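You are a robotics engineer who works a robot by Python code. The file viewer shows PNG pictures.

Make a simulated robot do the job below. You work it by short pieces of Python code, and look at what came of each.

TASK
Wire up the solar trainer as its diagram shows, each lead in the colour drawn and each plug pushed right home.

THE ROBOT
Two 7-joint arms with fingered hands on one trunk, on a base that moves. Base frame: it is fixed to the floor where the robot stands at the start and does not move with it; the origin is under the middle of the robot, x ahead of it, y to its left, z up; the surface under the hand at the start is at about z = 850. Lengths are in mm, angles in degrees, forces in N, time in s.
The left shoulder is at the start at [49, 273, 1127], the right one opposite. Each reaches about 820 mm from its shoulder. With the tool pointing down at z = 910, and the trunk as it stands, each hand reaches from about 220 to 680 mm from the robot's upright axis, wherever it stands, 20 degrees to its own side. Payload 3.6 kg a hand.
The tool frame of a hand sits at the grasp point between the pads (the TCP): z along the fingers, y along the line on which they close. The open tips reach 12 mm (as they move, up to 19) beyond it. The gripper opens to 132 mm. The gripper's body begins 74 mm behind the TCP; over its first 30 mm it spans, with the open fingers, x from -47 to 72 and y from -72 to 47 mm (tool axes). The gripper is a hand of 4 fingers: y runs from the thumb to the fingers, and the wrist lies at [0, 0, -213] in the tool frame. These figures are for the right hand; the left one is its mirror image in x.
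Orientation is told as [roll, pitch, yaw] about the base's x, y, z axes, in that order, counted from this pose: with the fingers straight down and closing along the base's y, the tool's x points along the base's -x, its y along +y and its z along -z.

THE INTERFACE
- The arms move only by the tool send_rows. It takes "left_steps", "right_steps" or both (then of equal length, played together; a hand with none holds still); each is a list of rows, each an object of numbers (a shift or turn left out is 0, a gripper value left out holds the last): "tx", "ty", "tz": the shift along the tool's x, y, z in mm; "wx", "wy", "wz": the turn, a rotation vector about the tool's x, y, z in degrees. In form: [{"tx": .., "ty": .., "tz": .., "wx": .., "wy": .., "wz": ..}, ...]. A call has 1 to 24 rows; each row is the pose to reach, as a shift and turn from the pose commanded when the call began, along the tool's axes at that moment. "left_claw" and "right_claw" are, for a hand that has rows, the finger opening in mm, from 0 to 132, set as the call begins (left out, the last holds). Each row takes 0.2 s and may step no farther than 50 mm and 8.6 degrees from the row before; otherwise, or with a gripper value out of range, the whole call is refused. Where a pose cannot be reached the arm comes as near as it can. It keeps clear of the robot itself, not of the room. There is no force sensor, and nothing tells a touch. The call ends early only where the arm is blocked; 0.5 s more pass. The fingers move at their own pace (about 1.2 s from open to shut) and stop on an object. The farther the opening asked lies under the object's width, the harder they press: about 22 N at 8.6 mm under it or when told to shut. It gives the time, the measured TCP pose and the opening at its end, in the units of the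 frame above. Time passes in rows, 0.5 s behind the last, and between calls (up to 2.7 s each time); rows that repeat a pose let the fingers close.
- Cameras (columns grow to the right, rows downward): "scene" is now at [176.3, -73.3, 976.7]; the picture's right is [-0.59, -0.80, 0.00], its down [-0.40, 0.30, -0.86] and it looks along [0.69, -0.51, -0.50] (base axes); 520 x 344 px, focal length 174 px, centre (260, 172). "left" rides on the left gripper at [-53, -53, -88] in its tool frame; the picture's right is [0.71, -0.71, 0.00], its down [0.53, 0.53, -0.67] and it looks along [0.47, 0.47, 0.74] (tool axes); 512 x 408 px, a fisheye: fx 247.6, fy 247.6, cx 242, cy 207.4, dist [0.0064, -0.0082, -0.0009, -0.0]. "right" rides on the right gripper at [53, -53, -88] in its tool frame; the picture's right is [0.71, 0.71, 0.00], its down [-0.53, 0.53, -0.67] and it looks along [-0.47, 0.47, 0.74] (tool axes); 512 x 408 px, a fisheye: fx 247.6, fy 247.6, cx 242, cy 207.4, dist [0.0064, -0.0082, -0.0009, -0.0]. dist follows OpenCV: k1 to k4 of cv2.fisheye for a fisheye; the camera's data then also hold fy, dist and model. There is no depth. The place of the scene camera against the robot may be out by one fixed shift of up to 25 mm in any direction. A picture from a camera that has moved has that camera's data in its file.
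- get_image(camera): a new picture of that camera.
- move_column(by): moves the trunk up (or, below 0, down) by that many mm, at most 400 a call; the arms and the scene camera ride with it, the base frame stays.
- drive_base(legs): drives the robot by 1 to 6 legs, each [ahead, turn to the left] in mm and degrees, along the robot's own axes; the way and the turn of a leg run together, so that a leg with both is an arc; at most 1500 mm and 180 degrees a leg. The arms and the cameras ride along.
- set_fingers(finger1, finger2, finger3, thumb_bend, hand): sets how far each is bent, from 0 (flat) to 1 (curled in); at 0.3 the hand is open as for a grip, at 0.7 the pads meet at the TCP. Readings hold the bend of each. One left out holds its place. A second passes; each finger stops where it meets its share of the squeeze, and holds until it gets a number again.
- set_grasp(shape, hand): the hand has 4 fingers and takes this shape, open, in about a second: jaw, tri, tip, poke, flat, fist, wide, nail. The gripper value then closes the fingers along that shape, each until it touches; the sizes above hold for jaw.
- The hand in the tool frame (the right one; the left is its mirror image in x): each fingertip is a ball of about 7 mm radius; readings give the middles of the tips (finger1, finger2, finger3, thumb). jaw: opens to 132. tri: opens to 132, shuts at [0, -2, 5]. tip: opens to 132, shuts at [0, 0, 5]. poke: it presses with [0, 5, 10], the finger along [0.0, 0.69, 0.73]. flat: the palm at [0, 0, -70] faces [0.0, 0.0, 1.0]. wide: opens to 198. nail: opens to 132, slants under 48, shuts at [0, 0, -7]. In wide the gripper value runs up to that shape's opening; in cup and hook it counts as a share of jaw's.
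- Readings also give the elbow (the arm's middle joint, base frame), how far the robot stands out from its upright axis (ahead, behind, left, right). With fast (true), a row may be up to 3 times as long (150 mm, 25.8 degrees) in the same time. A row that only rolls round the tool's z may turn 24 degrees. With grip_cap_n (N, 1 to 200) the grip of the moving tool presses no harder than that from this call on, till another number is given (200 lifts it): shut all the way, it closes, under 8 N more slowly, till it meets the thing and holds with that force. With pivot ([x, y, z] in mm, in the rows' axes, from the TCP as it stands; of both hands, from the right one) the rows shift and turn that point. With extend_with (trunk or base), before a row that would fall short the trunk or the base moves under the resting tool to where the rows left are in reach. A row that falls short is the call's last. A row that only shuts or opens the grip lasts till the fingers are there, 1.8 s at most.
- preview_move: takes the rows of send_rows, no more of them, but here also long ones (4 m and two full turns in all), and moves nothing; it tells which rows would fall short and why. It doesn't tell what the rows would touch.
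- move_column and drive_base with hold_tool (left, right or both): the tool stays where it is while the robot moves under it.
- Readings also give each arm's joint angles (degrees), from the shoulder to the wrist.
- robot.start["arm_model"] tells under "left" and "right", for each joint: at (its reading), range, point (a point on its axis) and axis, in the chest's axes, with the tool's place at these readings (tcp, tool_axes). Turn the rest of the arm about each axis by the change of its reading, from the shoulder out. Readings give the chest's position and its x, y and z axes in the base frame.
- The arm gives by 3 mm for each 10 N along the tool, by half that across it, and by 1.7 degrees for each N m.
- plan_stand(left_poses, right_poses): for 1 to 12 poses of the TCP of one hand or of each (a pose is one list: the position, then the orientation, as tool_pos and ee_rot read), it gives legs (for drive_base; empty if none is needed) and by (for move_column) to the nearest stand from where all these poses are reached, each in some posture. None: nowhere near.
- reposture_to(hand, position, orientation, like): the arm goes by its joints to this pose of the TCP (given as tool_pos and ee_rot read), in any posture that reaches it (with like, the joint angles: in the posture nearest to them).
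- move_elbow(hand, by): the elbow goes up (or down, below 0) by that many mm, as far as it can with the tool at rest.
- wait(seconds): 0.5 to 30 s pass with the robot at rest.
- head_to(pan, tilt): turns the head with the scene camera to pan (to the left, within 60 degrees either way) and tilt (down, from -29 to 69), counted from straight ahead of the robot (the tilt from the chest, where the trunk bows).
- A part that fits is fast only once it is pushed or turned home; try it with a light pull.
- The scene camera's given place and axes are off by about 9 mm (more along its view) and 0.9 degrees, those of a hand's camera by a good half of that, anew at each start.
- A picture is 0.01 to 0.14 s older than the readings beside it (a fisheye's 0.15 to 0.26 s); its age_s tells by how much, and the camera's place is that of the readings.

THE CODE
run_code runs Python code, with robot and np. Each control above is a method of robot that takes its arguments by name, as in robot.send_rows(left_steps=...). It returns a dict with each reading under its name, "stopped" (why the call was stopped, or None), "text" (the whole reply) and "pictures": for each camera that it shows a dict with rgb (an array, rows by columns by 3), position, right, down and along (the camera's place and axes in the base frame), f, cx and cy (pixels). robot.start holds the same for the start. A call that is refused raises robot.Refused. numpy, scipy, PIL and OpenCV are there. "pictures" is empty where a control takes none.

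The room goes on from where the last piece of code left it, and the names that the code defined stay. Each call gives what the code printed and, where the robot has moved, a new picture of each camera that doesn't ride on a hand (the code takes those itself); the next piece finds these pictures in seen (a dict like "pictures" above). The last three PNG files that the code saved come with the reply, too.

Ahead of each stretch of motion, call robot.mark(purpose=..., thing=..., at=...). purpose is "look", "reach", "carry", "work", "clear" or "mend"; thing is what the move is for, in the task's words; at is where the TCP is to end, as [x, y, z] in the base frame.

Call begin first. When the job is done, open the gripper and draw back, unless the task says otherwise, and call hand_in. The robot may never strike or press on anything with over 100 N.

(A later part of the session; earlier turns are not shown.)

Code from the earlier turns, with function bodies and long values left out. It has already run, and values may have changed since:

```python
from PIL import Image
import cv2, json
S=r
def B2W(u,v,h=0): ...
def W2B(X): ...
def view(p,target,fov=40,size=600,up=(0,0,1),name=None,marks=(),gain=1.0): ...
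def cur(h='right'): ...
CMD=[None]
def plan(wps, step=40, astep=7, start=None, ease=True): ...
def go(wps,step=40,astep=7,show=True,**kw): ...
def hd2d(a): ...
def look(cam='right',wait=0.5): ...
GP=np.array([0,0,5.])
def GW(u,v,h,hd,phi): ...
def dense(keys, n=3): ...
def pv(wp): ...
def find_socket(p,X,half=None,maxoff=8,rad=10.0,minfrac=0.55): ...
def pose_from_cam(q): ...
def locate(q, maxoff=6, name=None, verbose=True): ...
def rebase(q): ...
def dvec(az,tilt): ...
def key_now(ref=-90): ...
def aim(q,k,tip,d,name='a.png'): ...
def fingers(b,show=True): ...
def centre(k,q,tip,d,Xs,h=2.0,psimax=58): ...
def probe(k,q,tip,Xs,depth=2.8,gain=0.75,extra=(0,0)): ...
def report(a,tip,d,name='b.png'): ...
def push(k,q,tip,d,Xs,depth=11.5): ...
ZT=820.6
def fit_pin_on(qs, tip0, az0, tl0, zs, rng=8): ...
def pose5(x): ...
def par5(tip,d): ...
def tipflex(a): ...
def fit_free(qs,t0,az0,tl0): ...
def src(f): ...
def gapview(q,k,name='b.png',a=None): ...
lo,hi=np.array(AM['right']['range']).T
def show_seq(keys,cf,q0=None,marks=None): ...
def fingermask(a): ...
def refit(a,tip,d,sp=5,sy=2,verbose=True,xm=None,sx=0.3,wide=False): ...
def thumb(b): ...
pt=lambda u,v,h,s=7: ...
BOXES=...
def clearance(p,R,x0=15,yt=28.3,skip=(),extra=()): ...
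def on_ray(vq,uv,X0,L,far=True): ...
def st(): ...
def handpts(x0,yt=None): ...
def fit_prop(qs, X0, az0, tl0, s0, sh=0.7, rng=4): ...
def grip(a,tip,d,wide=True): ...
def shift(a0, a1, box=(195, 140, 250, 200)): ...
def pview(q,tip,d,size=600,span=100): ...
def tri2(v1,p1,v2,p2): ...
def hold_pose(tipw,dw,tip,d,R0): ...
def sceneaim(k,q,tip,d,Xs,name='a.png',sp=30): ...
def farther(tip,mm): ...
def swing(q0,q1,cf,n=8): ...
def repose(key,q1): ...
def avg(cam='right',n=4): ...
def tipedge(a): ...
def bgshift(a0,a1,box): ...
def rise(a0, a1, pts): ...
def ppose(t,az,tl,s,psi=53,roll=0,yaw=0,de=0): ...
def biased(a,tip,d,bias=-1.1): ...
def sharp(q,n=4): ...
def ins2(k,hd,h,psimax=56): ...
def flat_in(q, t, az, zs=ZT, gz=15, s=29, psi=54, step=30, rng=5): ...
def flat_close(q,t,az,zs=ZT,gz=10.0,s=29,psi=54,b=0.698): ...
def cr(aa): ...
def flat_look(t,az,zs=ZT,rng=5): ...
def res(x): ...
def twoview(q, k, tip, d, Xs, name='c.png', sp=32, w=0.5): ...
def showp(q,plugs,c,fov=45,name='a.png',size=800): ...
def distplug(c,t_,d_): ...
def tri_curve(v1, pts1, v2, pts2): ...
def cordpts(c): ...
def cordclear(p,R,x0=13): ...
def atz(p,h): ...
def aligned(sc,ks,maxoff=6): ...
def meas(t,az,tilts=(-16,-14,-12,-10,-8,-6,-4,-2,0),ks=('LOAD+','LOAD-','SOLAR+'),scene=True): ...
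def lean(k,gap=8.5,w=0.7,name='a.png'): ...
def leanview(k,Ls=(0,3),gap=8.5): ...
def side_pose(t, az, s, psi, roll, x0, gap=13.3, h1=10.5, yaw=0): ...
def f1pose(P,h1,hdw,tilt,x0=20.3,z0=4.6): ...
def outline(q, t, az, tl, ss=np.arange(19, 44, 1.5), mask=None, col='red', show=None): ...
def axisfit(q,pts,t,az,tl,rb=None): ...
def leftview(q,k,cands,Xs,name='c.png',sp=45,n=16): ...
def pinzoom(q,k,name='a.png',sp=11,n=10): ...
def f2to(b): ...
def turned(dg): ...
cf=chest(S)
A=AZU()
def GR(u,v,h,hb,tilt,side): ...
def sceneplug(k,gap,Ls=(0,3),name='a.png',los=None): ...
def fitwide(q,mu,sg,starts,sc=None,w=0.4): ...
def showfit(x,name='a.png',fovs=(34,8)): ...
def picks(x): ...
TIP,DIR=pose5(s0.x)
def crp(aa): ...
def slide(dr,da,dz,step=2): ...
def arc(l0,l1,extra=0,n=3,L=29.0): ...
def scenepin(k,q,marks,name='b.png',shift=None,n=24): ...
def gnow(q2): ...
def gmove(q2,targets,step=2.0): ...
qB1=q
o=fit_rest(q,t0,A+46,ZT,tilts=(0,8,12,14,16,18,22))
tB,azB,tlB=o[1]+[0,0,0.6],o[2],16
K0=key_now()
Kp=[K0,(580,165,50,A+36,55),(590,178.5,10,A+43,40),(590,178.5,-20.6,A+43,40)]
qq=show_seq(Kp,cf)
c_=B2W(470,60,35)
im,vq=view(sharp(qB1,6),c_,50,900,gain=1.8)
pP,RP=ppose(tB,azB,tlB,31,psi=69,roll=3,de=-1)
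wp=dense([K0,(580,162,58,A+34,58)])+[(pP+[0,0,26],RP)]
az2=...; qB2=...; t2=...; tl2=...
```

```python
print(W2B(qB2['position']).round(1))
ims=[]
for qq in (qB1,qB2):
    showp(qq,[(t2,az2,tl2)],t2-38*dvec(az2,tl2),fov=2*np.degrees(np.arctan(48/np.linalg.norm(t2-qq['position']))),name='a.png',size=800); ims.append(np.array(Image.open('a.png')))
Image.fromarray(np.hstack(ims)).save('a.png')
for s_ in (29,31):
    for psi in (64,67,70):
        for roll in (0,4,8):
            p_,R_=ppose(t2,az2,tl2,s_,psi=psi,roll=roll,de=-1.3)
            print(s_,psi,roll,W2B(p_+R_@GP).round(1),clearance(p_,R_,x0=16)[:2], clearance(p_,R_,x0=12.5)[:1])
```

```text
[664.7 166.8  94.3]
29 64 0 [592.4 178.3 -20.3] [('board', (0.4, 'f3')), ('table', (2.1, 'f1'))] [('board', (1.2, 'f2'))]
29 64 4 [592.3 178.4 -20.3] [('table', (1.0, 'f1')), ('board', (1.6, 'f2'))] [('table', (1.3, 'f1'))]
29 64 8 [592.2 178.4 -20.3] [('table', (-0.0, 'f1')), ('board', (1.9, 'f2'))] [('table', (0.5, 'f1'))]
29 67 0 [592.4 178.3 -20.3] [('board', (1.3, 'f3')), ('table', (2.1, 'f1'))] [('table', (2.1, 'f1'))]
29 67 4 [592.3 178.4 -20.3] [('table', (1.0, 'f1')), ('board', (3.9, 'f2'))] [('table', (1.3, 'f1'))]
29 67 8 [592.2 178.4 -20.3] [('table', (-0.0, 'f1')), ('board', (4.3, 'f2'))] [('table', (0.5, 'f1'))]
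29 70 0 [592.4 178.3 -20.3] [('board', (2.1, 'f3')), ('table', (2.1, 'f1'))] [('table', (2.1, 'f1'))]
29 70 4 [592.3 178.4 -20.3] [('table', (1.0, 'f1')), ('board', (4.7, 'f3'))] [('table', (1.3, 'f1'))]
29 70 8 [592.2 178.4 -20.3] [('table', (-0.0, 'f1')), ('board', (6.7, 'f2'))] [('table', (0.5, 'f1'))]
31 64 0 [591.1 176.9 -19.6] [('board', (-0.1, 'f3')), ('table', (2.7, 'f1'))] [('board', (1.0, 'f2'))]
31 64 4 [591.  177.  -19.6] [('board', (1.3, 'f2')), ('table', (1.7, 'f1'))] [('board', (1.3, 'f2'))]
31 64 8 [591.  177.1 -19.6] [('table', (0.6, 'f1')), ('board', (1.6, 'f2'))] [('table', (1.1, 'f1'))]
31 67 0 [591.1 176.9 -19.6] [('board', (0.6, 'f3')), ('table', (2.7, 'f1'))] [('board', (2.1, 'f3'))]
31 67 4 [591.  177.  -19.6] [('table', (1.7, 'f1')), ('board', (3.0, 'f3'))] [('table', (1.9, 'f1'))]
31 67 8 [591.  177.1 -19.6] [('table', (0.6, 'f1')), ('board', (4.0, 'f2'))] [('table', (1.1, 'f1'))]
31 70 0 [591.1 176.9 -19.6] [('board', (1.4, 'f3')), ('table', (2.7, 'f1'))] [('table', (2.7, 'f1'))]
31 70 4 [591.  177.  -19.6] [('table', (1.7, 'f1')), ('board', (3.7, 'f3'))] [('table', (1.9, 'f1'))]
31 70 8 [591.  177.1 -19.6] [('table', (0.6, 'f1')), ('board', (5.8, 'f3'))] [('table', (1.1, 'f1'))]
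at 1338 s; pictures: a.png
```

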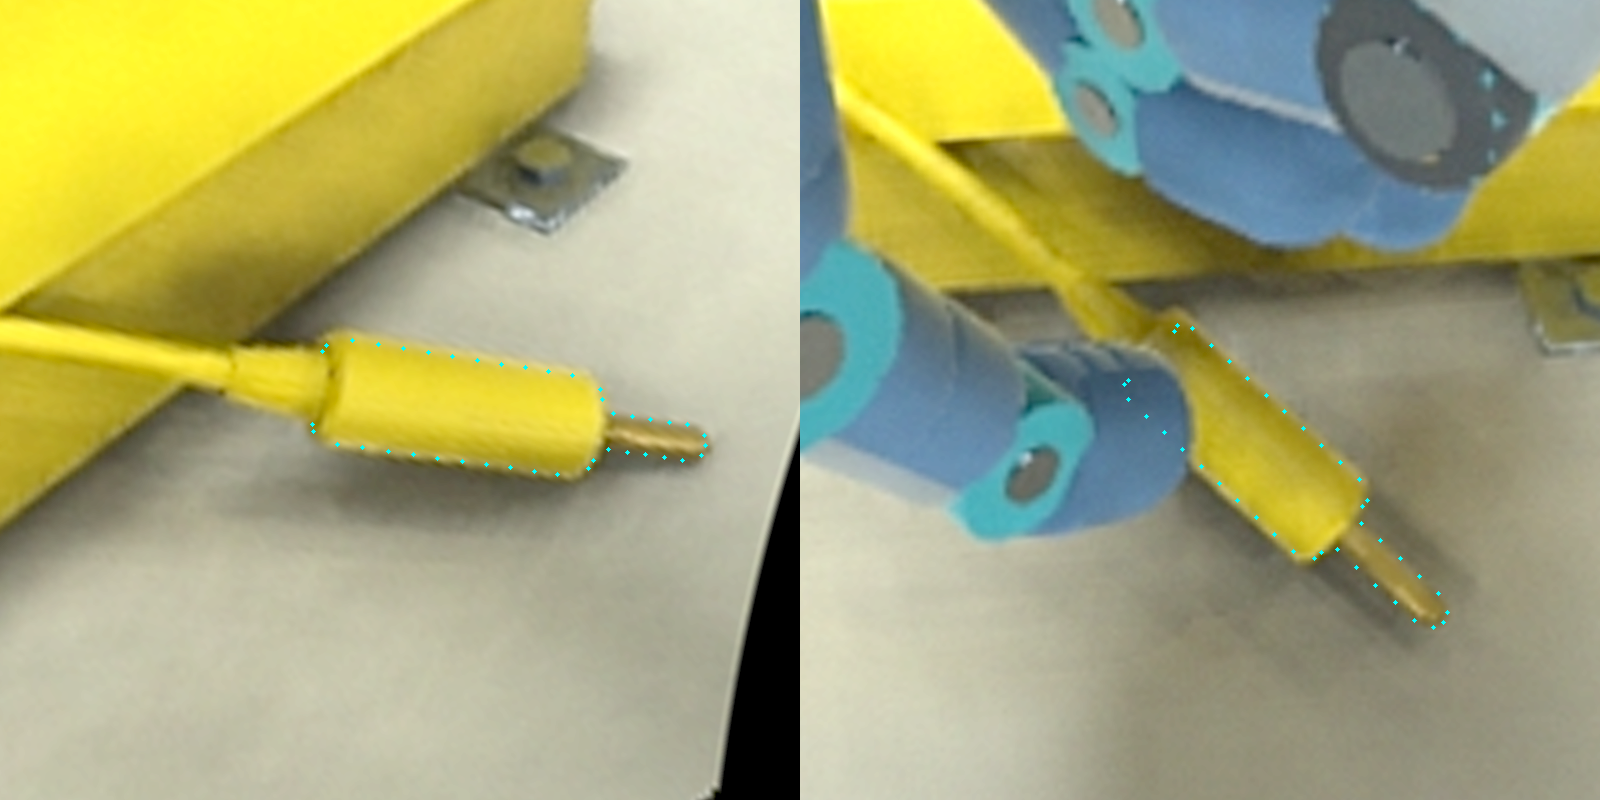

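```python
pP,RP=ppose(t2,az2,tl2,31,psi=66,roll=3,de=-1.3)
print(clearance(pP,RP,x0=16))
fingers(0.645)
rebase(qB2)
robot.mark(purpose="reach",thing="second plug of the yellow lead",at=list(pP.round()))
go([(pP+[0,0,12],RP),(pP,RP)],step=8,astep=4)
a=look(); qB3=locate(sharp(a)); pos,R=pose_from_cam(qB3)
print('cam-cmd',(pos-CMD[0][0]).round(1),'G',W2B(pos+R@GP).round(1),S['right_fingertips'])
tip,d=R.T@(t2-pos),R.T@dvec(az2,tl2); print(par5(tip,d).round(1))
t4,az4,tl4=fit_free([(qB3,fingermask(a),1.0),(qB2,None,0.5),(qB1,None,1.0)],t2,az2,tl2)
print(par5(R.T@(t4-pos),R.T@dvec(az4,tl4)).round(1))
showp(qB3,[(t2,az2,tl2)],t2-30*dvec(az2,tl2),fov=60)
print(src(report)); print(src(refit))
```

```text
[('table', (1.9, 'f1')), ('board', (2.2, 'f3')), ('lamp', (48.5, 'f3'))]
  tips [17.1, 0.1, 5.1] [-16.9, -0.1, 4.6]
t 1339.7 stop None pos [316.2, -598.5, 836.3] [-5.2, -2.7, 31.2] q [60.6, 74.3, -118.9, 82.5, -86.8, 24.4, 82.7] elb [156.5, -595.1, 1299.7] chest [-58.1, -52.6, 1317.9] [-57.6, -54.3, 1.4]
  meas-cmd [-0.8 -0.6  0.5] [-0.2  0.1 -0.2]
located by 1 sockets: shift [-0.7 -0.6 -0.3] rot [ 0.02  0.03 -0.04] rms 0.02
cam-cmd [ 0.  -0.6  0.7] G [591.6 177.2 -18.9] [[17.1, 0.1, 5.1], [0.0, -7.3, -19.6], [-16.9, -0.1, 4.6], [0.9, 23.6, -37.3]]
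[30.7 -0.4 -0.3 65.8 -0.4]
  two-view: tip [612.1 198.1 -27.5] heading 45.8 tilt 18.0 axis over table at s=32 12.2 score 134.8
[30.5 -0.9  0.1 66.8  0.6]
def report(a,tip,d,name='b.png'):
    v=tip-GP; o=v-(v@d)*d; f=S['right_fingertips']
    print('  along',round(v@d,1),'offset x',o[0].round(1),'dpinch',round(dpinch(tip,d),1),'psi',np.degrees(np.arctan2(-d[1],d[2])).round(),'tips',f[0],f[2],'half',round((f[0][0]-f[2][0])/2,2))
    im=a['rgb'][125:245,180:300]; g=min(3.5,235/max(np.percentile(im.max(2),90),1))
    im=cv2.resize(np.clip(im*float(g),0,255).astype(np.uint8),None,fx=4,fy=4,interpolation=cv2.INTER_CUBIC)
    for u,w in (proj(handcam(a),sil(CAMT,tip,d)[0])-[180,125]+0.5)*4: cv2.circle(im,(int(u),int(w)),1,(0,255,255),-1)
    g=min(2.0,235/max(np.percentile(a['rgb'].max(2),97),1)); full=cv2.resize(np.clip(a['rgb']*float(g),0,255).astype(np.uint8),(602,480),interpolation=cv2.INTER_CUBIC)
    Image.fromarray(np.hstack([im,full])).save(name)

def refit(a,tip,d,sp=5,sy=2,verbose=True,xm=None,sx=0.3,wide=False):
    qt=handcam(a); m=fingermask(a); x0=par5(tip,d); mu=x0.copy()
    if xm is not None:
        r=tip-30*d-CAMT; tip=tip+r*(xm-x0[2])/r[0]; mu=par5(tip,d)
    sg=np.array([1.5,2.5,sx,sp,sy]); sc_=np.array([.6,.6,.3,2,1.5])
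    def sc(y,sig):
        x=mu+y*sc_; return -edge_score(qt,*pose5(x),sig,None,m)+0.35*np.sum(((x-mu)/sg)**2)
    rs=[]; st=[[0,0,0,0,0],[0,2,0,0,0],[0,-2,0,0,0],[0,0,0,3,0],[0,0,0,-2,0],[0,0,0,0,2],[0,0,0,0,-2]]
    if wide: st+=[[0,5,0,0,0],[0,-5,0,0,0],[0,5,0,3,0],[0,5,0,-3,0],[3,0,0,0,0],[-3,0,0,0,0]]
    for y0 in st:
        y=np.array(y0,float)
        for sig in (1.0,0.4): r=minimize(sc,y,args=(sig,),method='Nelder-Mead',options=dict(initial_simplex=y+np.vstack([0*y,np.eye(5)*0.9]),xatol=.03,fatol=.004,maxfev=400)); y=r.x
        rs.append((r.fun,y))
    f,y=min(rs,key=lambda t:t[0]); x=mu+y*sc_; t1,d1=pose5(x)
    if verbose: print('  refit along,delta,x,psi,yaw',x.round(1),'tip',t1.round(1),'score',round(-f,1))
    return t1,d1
at 1340 s; pictures: scene, a.png
```

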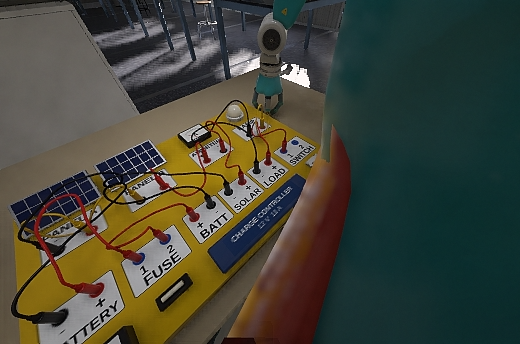

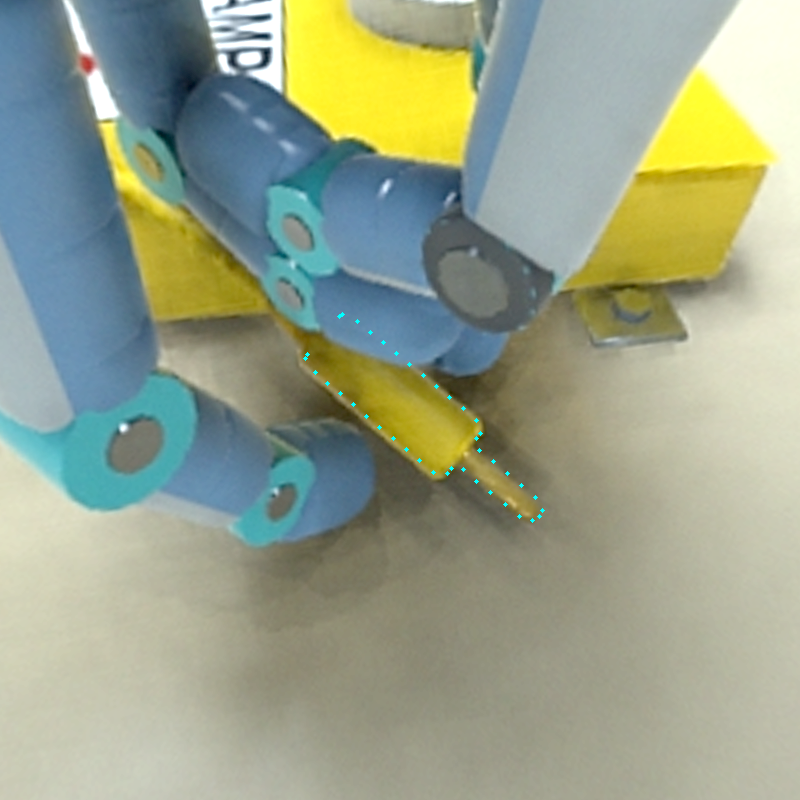

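```python
go([(CMD[0][0]+[0,0,-1.2],CMD[0][1])],step=3,show=False)
fingers(0.70)
a=look(); qB4=locate(sharp(a)); pos,R=pose_from_cam(qB4); print('G',W2B(pos+R@GP).round(1))
tip,d=R.T@(t4-pos),R.T@dvec(az4,tl4); print(par5(tip,d).round(1))
TIP,DIR=grip(sharp(a),tip,d)
```

```text
tips [10.4, 0.4, 7.3] [-10.2, 0.1, 7.0]
located by 1 sockets: shift [-0.1 -0.3 -0.7] rot [ 0.03 -0.01 -0.03] rms 0.02
G [591.4 177.  -20. ]
[30.4 -1.9  0.  66.8  0.6]
  refit along,delta,x,psi,yaw [30.8 -2.1  0.  68.6  0.6] tip [  0.4 -29.4  14.3] score 44.4
  along 30.8 offset x 0.0 dpinch -2.0 psi 69.0 tips [10.4, 0.4, 7.3] [-10.2, 0.1, 7.0] half 10.3
at 1343 s; pictures: scene, b.png
```

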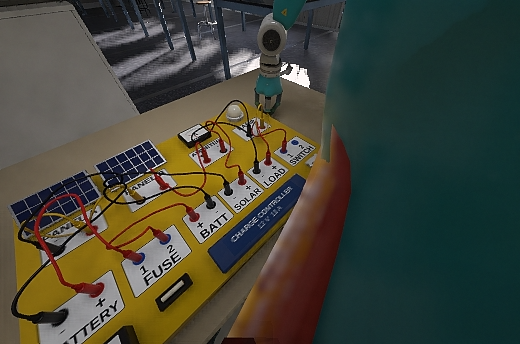

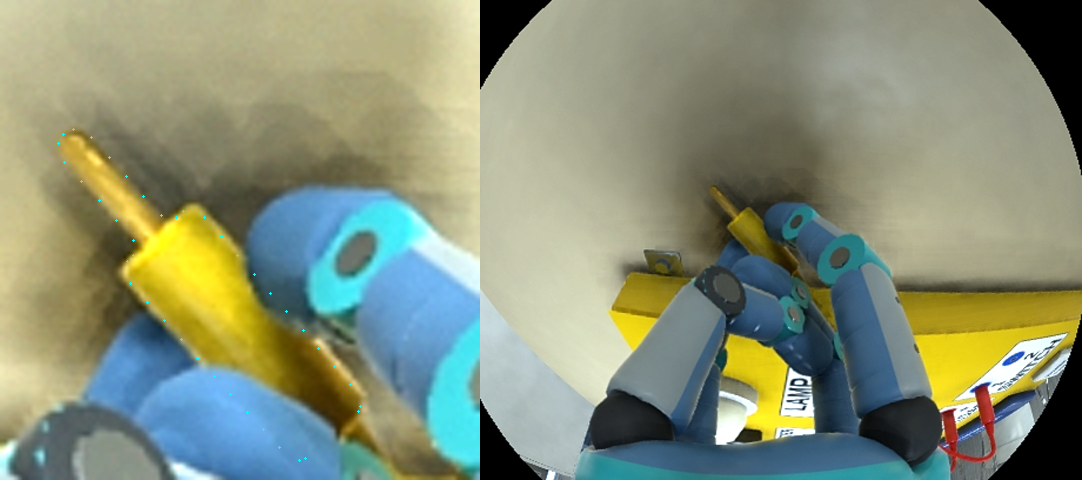

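```python
k='SW2'; hd=A+20
print(W2B(seen['scene']['position']).round())
rebase(qB4)
pe,Re=ins2(k,hd,14,66)
robot.mark(purpose="carry",thing="second plug of the yellow lead",at=list(pe.round()))
K=[key_now(),(591,175,12,A+46,45),(580,130,58,A+37,72),(560,75,66,A+28,92)]
wp=dense(K)
print([clearance(p_,R_,x0=11)[0] for p_,R_ in plan(wp)[::2]])
if pv(wp):
    go(wp,step=22,astep=6)
    a=look(); q=locate(sharp(a)); T1,D1=grip(sharp(a),TIP,DIR)
    sc=avg('scene',8); cc=B2W(500,70,50); im,vq=view(sc,cc,34,800,gain=1.2); Image.fromarray(im).save('a.png')
```

```text
[ 207. -180.  310.]
[('board', (13.4, 'f3')), ('board', (35.5, 'f3')), ('board', (49.1, 'f3')), ('board', (55.3, 'f3')), ('L+', (48.8, 'f3'))]
  preview 10 rows: every row is in reach
t 1345.6 stop None pos [225.8, -545.4, 919.5] [47.3, -0.2, 13.3] q [41.0, 82.2, -95.9, 69.0, -20.7, 70.8, 33.9] elb [89.8, -623.0, 1290.9] chest [-58.1, -52.4, 1317.9] [-57.6, -54.3, 1.4]
  meas-cmd [-1.7  0.6 -0.4] [ 0.3 -0.1 -0.1]
located by 1 sockets: shift [ 0.1 -0.2 -0.4] rot [ 0.01 -0.01 -0.01] rms 0.01
  refit along,delta,x,psi,yaw [30.9 -1.4  0.1 71.2  0.1] tip [  0.2 -29.7  13.7] score 52.3
  along 30.9 offset x 0.1 dpinch -1.2 psi 71.0 tips [10.4, 0.4, 7.3] [-10.2, 0.1, 7.0] half 10.3
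at 1346 s; pictures: scene, b.png, a.png
```

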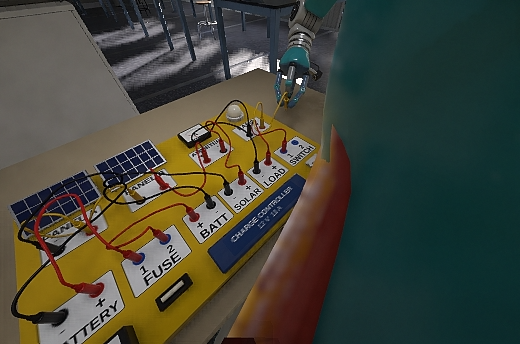

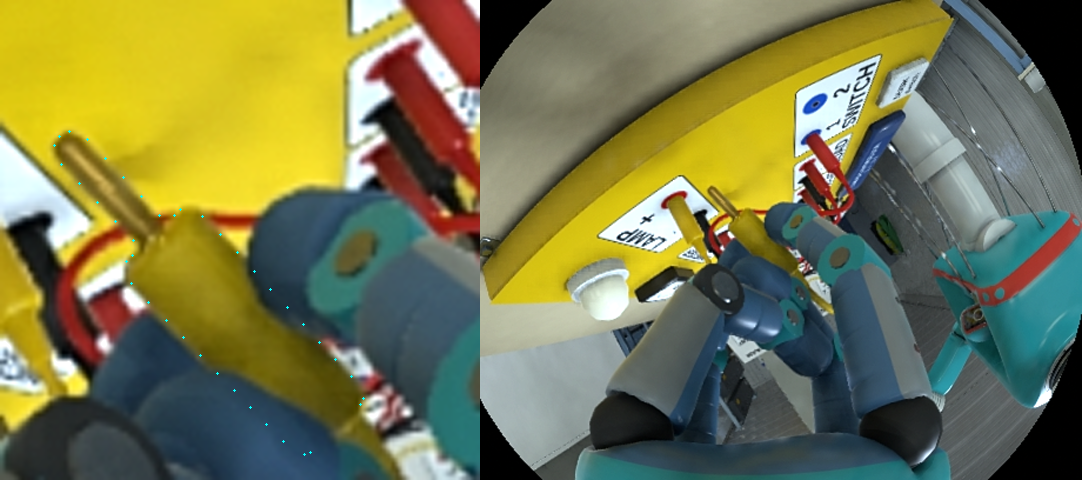

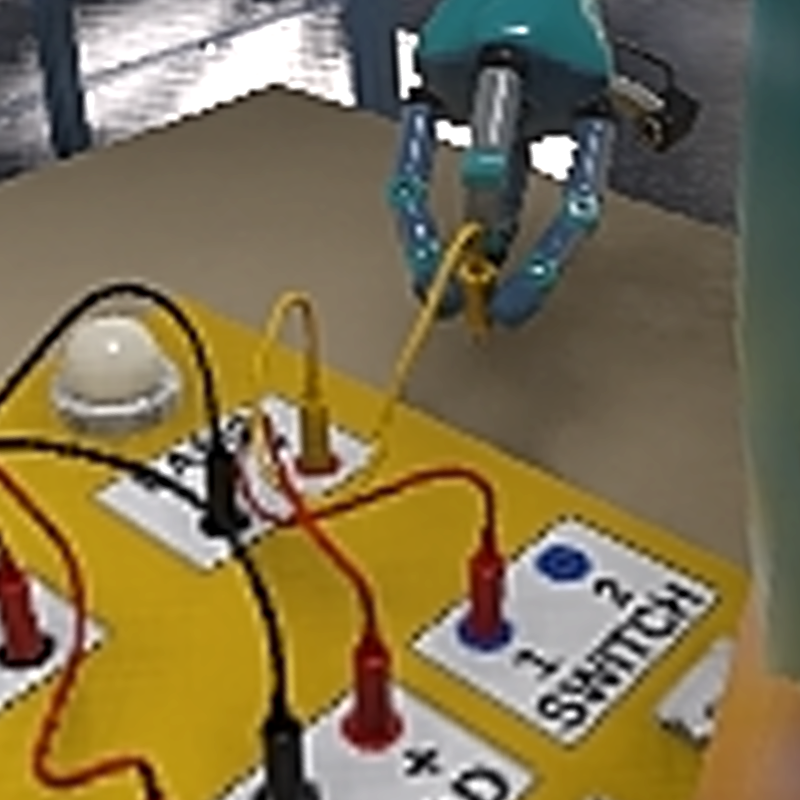

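```python
TIP,DIR=pose5((par5(TIP,DIR)+par5(T1,D1))/2); print(par5(TIP,DIR).round(1))
hd=A+12; rebase(q)
pe,Re=ins2(k,hd,12,68)
robot.mark(purpose="carry",thing="second plug of the yellow lead",at=list(pe.round()))
wp=dense([key_now(),(535,25,62,A+17,106)])+[(pe,Re)]
print([clearance(p_,R_,x0=11)[0] for p_,R_ in plan(wp)[::2]])
if pv(wp):
    go(wp,step=18,astep=5)
    a=look(); q=locate(sharp(a)); T1,D1=grip(sharp(a),TIP,DIR); Xs=aim(q,k,T1,D1)
    T2,D2=twoview(q,k,T1,D1,Xs)
```

```text
[30.9 -1.7  0.1 69.9  0.4]
[('L+', (49.6, 'f3')), ('board', (53.7, 'thumb')), ('board', (26.2, 'thumb'))]
  preview 5 rows: every row is in reach
t 1348.2 stop None pos [164.4, -485.7, 895.6] [68.0, -0.6, -2.6] q [23.4, 78.3, -93.6, 71.5, 4.3, 73.6, 20.1] elb [53.9, -625.6, 1244.5] chest [-58.2, -52.6, 1319.3] [-57.6, -54.3, 1.4]
  meas-cmd [-0.2 -0.9  0.5] [-0.  -0.2  0.1]
located by 1 sockets: shift [ 0.  -0.3 -1.3] rot [ 0.03 -0.03 -0.  ] rms 0.02
  refit along,delta,x,psi,yaw [30.9 -2.5  0.1 69.6  0.4] tip [  0.3 -29.8  13.4] score 50.9
  along 30.9 offset x 0.1 dpinch -2.3 psi 70.0 tips [10.4, 0.4, 7.3] [-10.2, 0.1, 7.0] half 10.3
pin - hole [-0.54 -1.07 12.09] lean [ 0.1 -1.7]
  scene shifted [-4.5 -2.3  0. ]
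  two views [31.4 -0.8 -1.  64.7 -1.9] pin-hole [ 2.1  3.2 11.6] lean [2.7 3. ]
at 1349 s; pictures: scene, b.png, a.png, c.png
```

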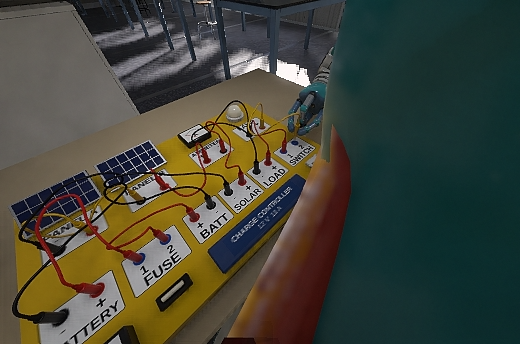

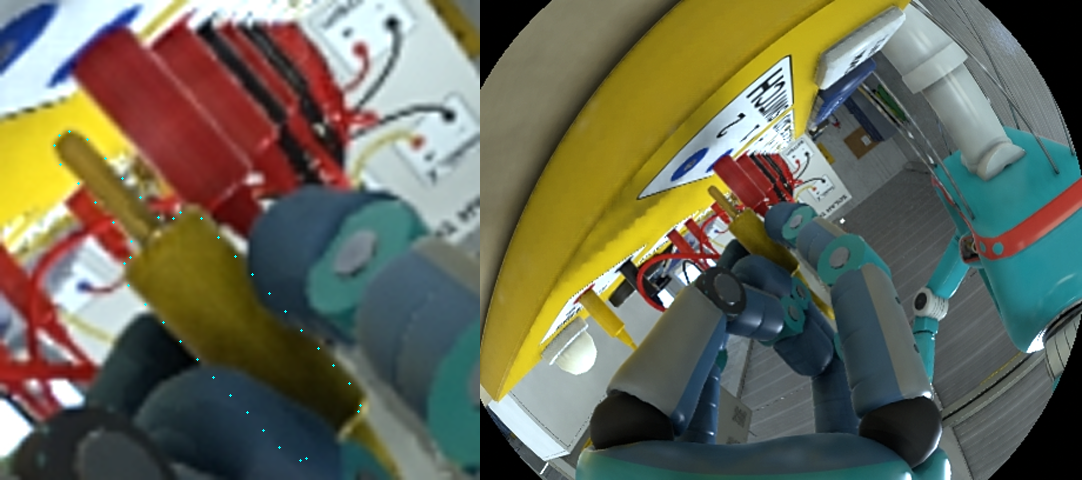

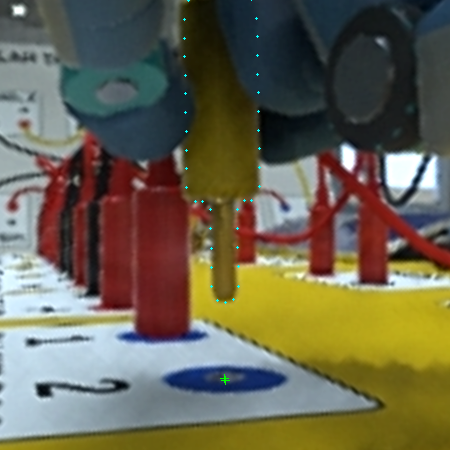

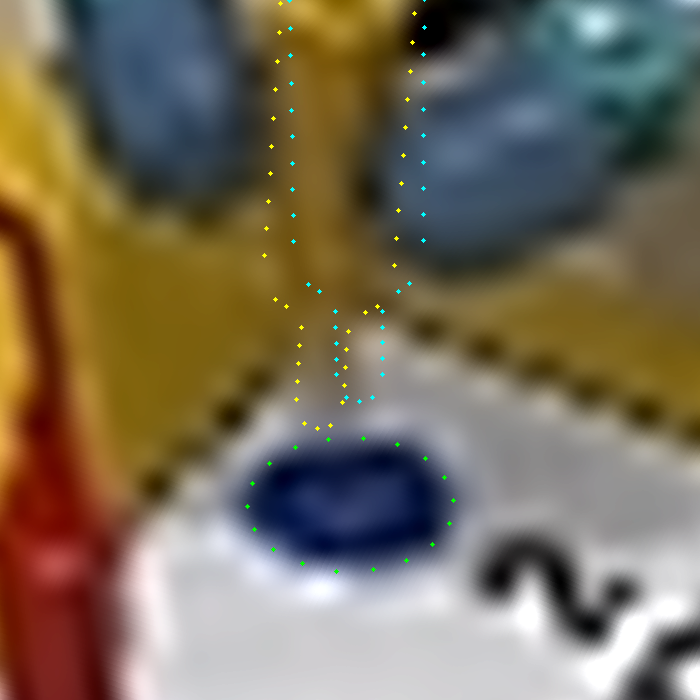

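```python
vq=pinzoom(q,k)
pos,R=pose_from_cam(q); los=Xs-q['position']; los[2]=0; los/=np.linalg.norm(los); rt=np.cross(los,[0,0,1.]); ld=hd2d(hd+180)
ptip=pos+R@T1; rayd=(ptip-q['position']); rayd/=np.linalg.norm(rayd)
s_,vs=scenepin(k,q,[ptip+x*rayd for x in (-2,0,2,4,6)]+[ptip+[0,0,16]+x*rayd for x in (0,2,4,6)],shift=(-4.5,-2.3,0))
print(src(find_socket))
```

```text
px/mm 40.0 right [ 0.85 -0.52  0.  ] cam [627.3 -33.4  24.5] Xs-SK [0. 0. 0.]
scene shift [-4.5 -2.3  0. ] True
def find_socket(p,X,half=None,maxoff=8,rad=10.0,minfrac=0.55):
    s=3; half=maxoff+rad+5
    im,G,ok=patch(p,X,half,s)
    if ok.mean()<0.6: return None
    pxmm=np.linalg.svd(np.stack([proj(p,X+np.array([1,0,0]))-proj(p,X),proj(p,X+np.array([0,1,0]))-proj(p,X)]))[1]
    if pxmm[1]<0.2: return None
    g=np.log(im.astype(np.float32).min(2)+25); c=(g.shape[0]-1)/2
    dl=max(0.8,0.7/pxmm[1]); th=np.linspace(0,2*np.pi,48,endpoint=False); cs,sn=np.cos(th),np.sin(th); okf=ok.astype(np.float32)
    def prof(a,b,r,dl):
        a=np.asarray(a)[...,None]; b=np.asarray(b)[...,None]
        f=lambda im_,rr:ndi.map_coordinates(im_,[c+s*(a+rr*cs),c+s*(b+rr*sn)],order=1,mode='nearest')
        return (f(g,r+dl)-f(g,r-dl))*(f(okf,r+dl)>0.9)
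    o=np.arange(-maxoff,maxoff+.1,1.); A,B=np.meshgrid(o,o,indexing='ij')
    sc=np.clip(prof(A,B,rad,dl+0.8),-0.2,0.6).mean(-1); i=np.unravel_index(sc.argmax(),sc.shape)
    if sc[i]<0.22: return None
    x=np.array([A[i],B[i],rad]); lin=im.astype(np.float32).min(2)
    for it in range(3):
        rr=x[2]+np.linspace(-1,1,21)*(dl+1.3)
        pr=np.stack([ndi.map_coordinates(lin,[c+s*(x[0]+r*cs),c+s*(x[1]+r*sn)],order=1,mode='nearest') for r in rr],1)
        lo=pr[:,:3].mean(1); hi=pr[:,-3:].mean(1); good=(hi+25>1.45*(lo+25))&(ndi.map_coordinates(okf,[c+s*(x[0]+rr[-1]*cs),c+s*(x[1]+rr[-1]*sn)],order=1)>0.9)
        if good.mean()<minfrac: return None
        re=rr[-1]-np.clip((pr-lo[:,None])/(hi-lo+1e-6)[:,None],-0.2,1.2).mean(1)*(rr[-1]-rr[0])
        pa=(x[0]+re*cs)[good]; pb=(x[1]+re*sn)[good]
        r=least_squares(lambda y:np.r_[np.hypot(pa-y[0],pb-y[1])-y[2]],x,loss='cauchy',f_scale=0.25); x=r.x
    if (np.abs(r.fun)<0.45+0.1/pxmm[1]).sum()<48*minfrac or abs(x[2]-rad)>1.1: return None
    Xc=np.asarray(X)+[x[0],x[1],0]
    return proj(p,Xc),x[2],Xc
at 1349 s; pictures: a.png, b.png
```

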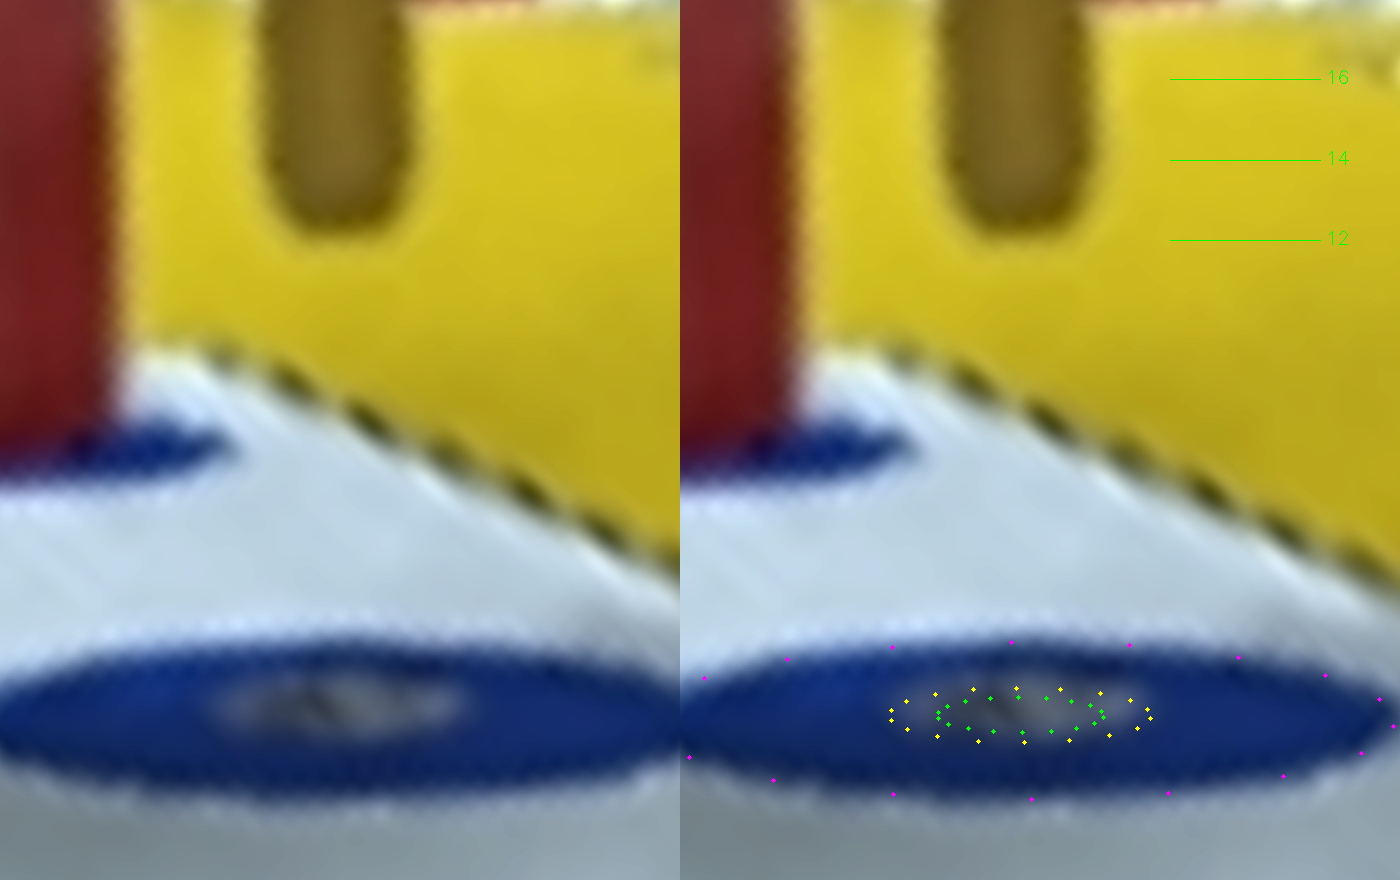

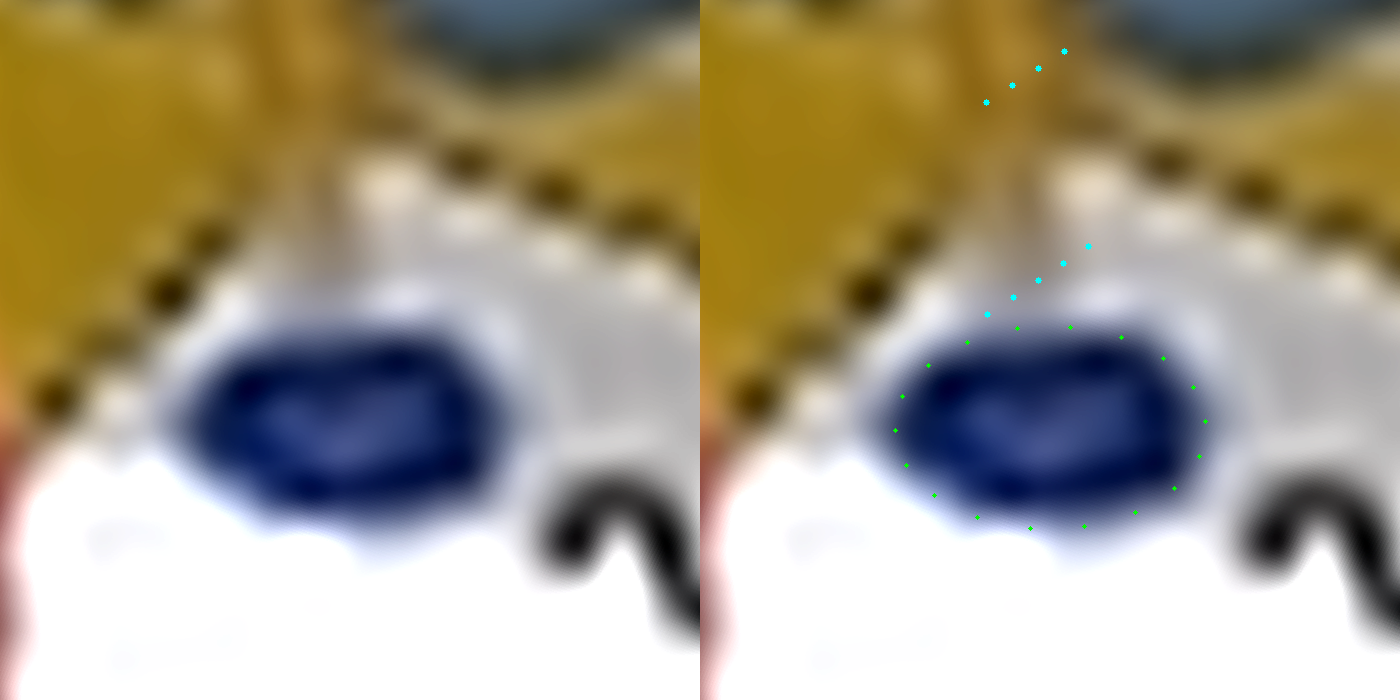

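```python
TIP=T1+3.0*(R.T@rayd); DIR=pose5(np.r_[par5(T1,D1)[:3],68.5,0.2])[1]
print('pin-hole',(pos+R@TIP-Xs).round(1),par5(TIP,DIR).round(1))
centre(k,q,TIP,DIR,Xs,3.0,psimax=68)
a=look(); q=locate(sharp(a)); pos,R=pose_from_cam(q)
T1,D1=grip(sharp(a),T1,D1,wide=False)
print('pin-hole (kept TIP)',(pos+R@TIP-Xs).round(1),'single',(pos+R@T1-Xs).round(1),'cam-cmd',(pos-CMD[0][0]).round(1),'meas-cmd',(cur()[0]-CMD[0][0]).round(1))
vq=pinzoom(q,k)
ptip=pos+R@TIP; rayd=(ptip-q['position']); rayd/=np.linalg.norm(rayd)
s_,vs=scenepin(k,q,[ptip+x*rayd+[0,0,hh] for x in (-4,-2,0,2,4) for hh in (0,10,20)],shift=(-4.5,-2.3,0))
```

```text
pin-hole [ 1.   1.5 11.8] [31.2 -0.5 -1.2 68.5  0.2]
located by 1 sockets: shift [ 0.2 -0.   0.7] rot [-0.02  0.01 -0.  ] rms 0.01
  refit along,delta,x,psi,yaw [30.9 -2.6  0.1 66.2 -1.2] tip [ -0.6 -29.4  15.1] score 56.1
  along 30.9 offset x 0.1 dpinch -2.5 psi 66.0 tips [10.4, 0.4, 7.3] [-10.2, 0.1, 7.0] half 10.3
pin-hole (kept TIP) [ 0.6 -0.1  1.9] single [ 0.  -1.   2.1] cam-cmd [ 0.8 -0.1 -1.1] meas-cmd [ 0.5 -1.2 -0.2]
px/mm 40.0 right [ 0.85 -0.52  0.  ] cam [628.9 -33.3  15.1] Xs-SK [-0. -0.  0.]
scene shift [-4.5 -2.3  0. ] True
at 1350 s; pictures: scene, a.png, b.png
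```

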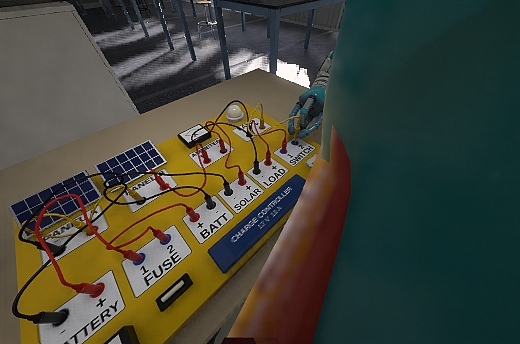

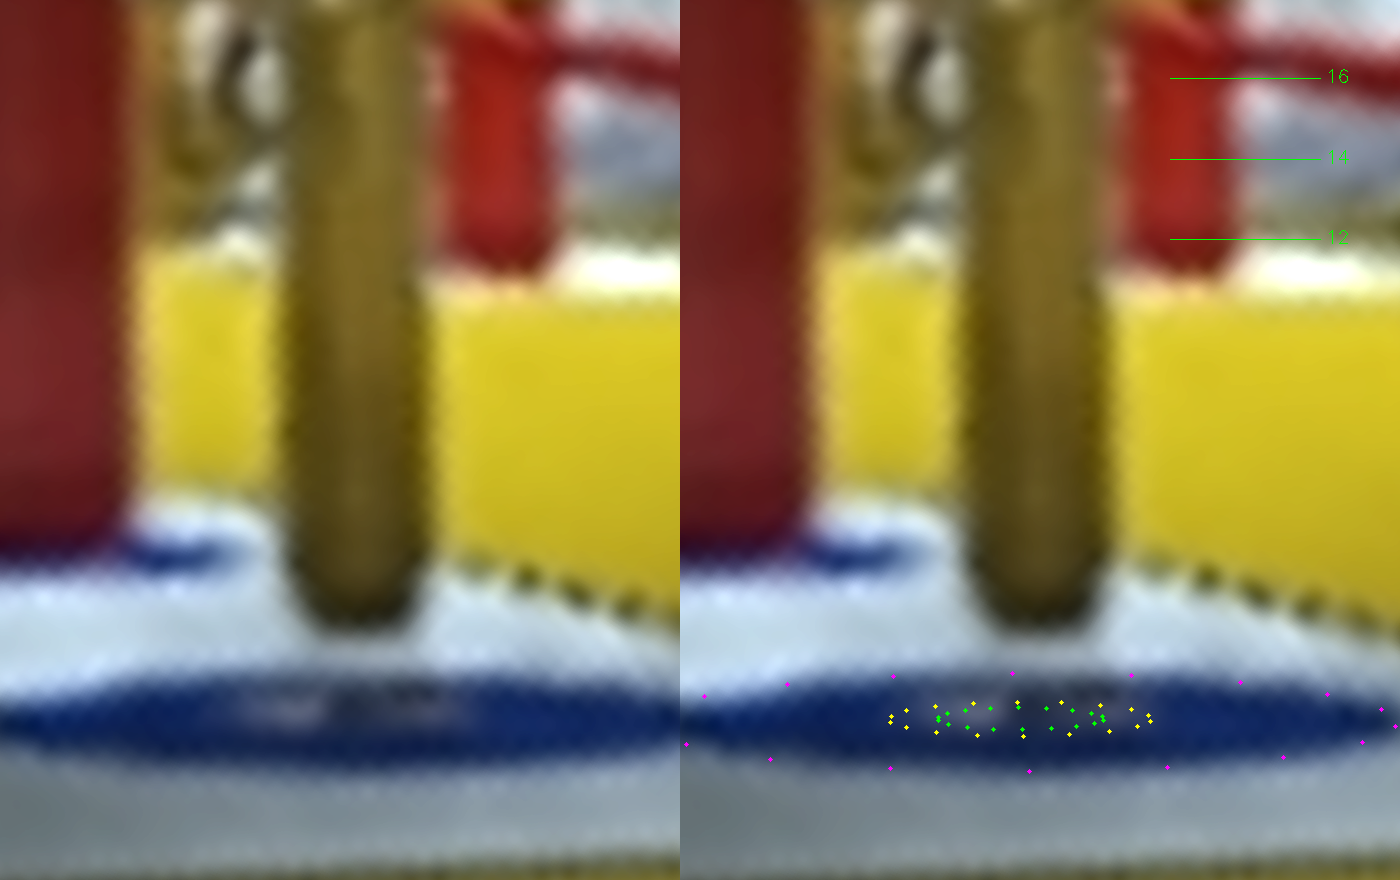

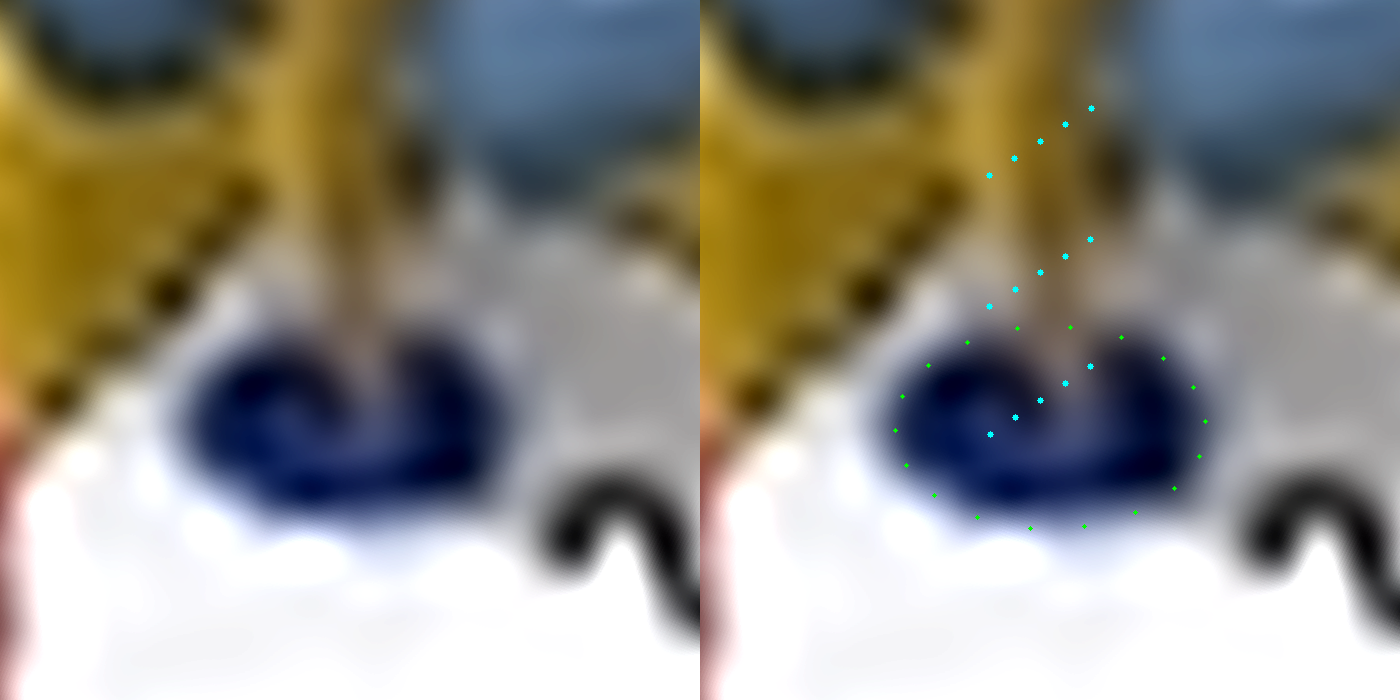

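```python
TIP=R.T@(Xs+[0.0,-0.9,2.0]-pos); d=DIR
print(par5(TIP,DIR).round(1))
a,q2=probe(k,q,TIP,Xs,depth=3,gain=0.7)
q2.setdefault('ob',{}); vq=pinzoom(q2,k)
print((cur()[0]-CMD[0][0]).round(1))
Tn,Dn=refit(sharp(a),T1,D1)
```

```text
[31.1 -1.3 -0.7 68.5  0.2]
no sockets seen
  pin - hole if rigid [-0.  -0.5 -2.6] tips [10.4, 0.4, 7.3] [-10.2, 0.1, 7.0]
px/mm 40.0 right [ 0.85 -0.52  0.  ] cam [628.5 -33.5  10.5] Xs-SK [0. 0. 0.]
[-0.4 -0.3 -0.1]
  refit along,delta,x,psi,yaw [31.3 -2.7  0.2 65.9 -2.2] tip [ -1.  -29.7  15.3] score 48.4
at 1352 s; pictures: scene, b.png, a.png
```

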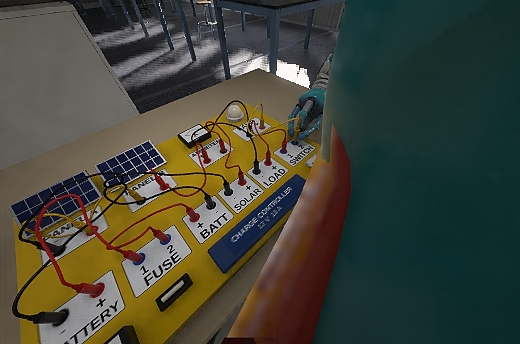

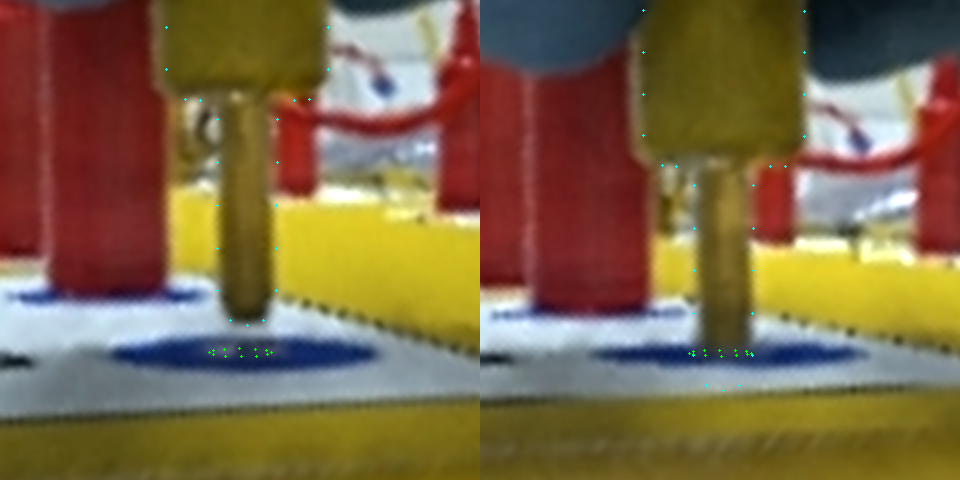

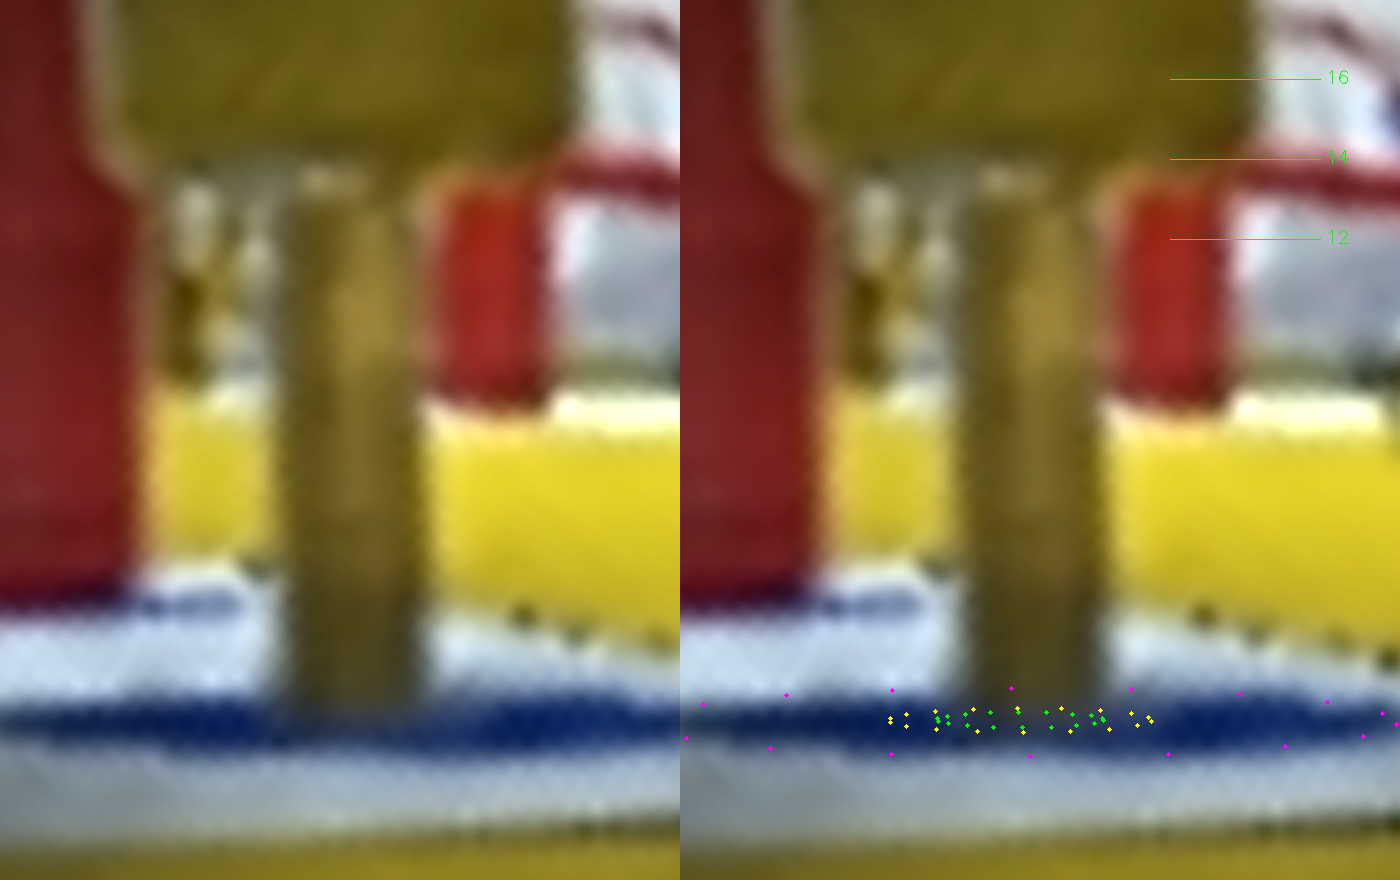

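```python
DIR=pose5(np.r_[par5(TIP,DIR)[:3],67.3,-0.8])[1]
a,q2,dep=push(k,q2,TIP,DIR,Xs,7.8)
print((cur()[0]-CMD[0][0]).round(1))
gapview(q2,k,a=a)
sc=avg('scene',16); cc=Xs+[0,0,25]; im,vq=view(sc,cc,2*np.degrees(np.arctan(60/np.linalg.norm(cc-sc['position']))),700,gain=1.5); Image.fromarray(im).save('a.png')
```

```text
straighten by [0.3 0.7 0. ]
no sockets seen
  depth if rigid 6.3 tips [10.4, 0.4, 7.3] [-10.2, 0.1, 7.0] camera [627. -34.   7.]
[1.6 1.1 0.6]
at 1353 s; pictures: scene, b.png, a.png
```

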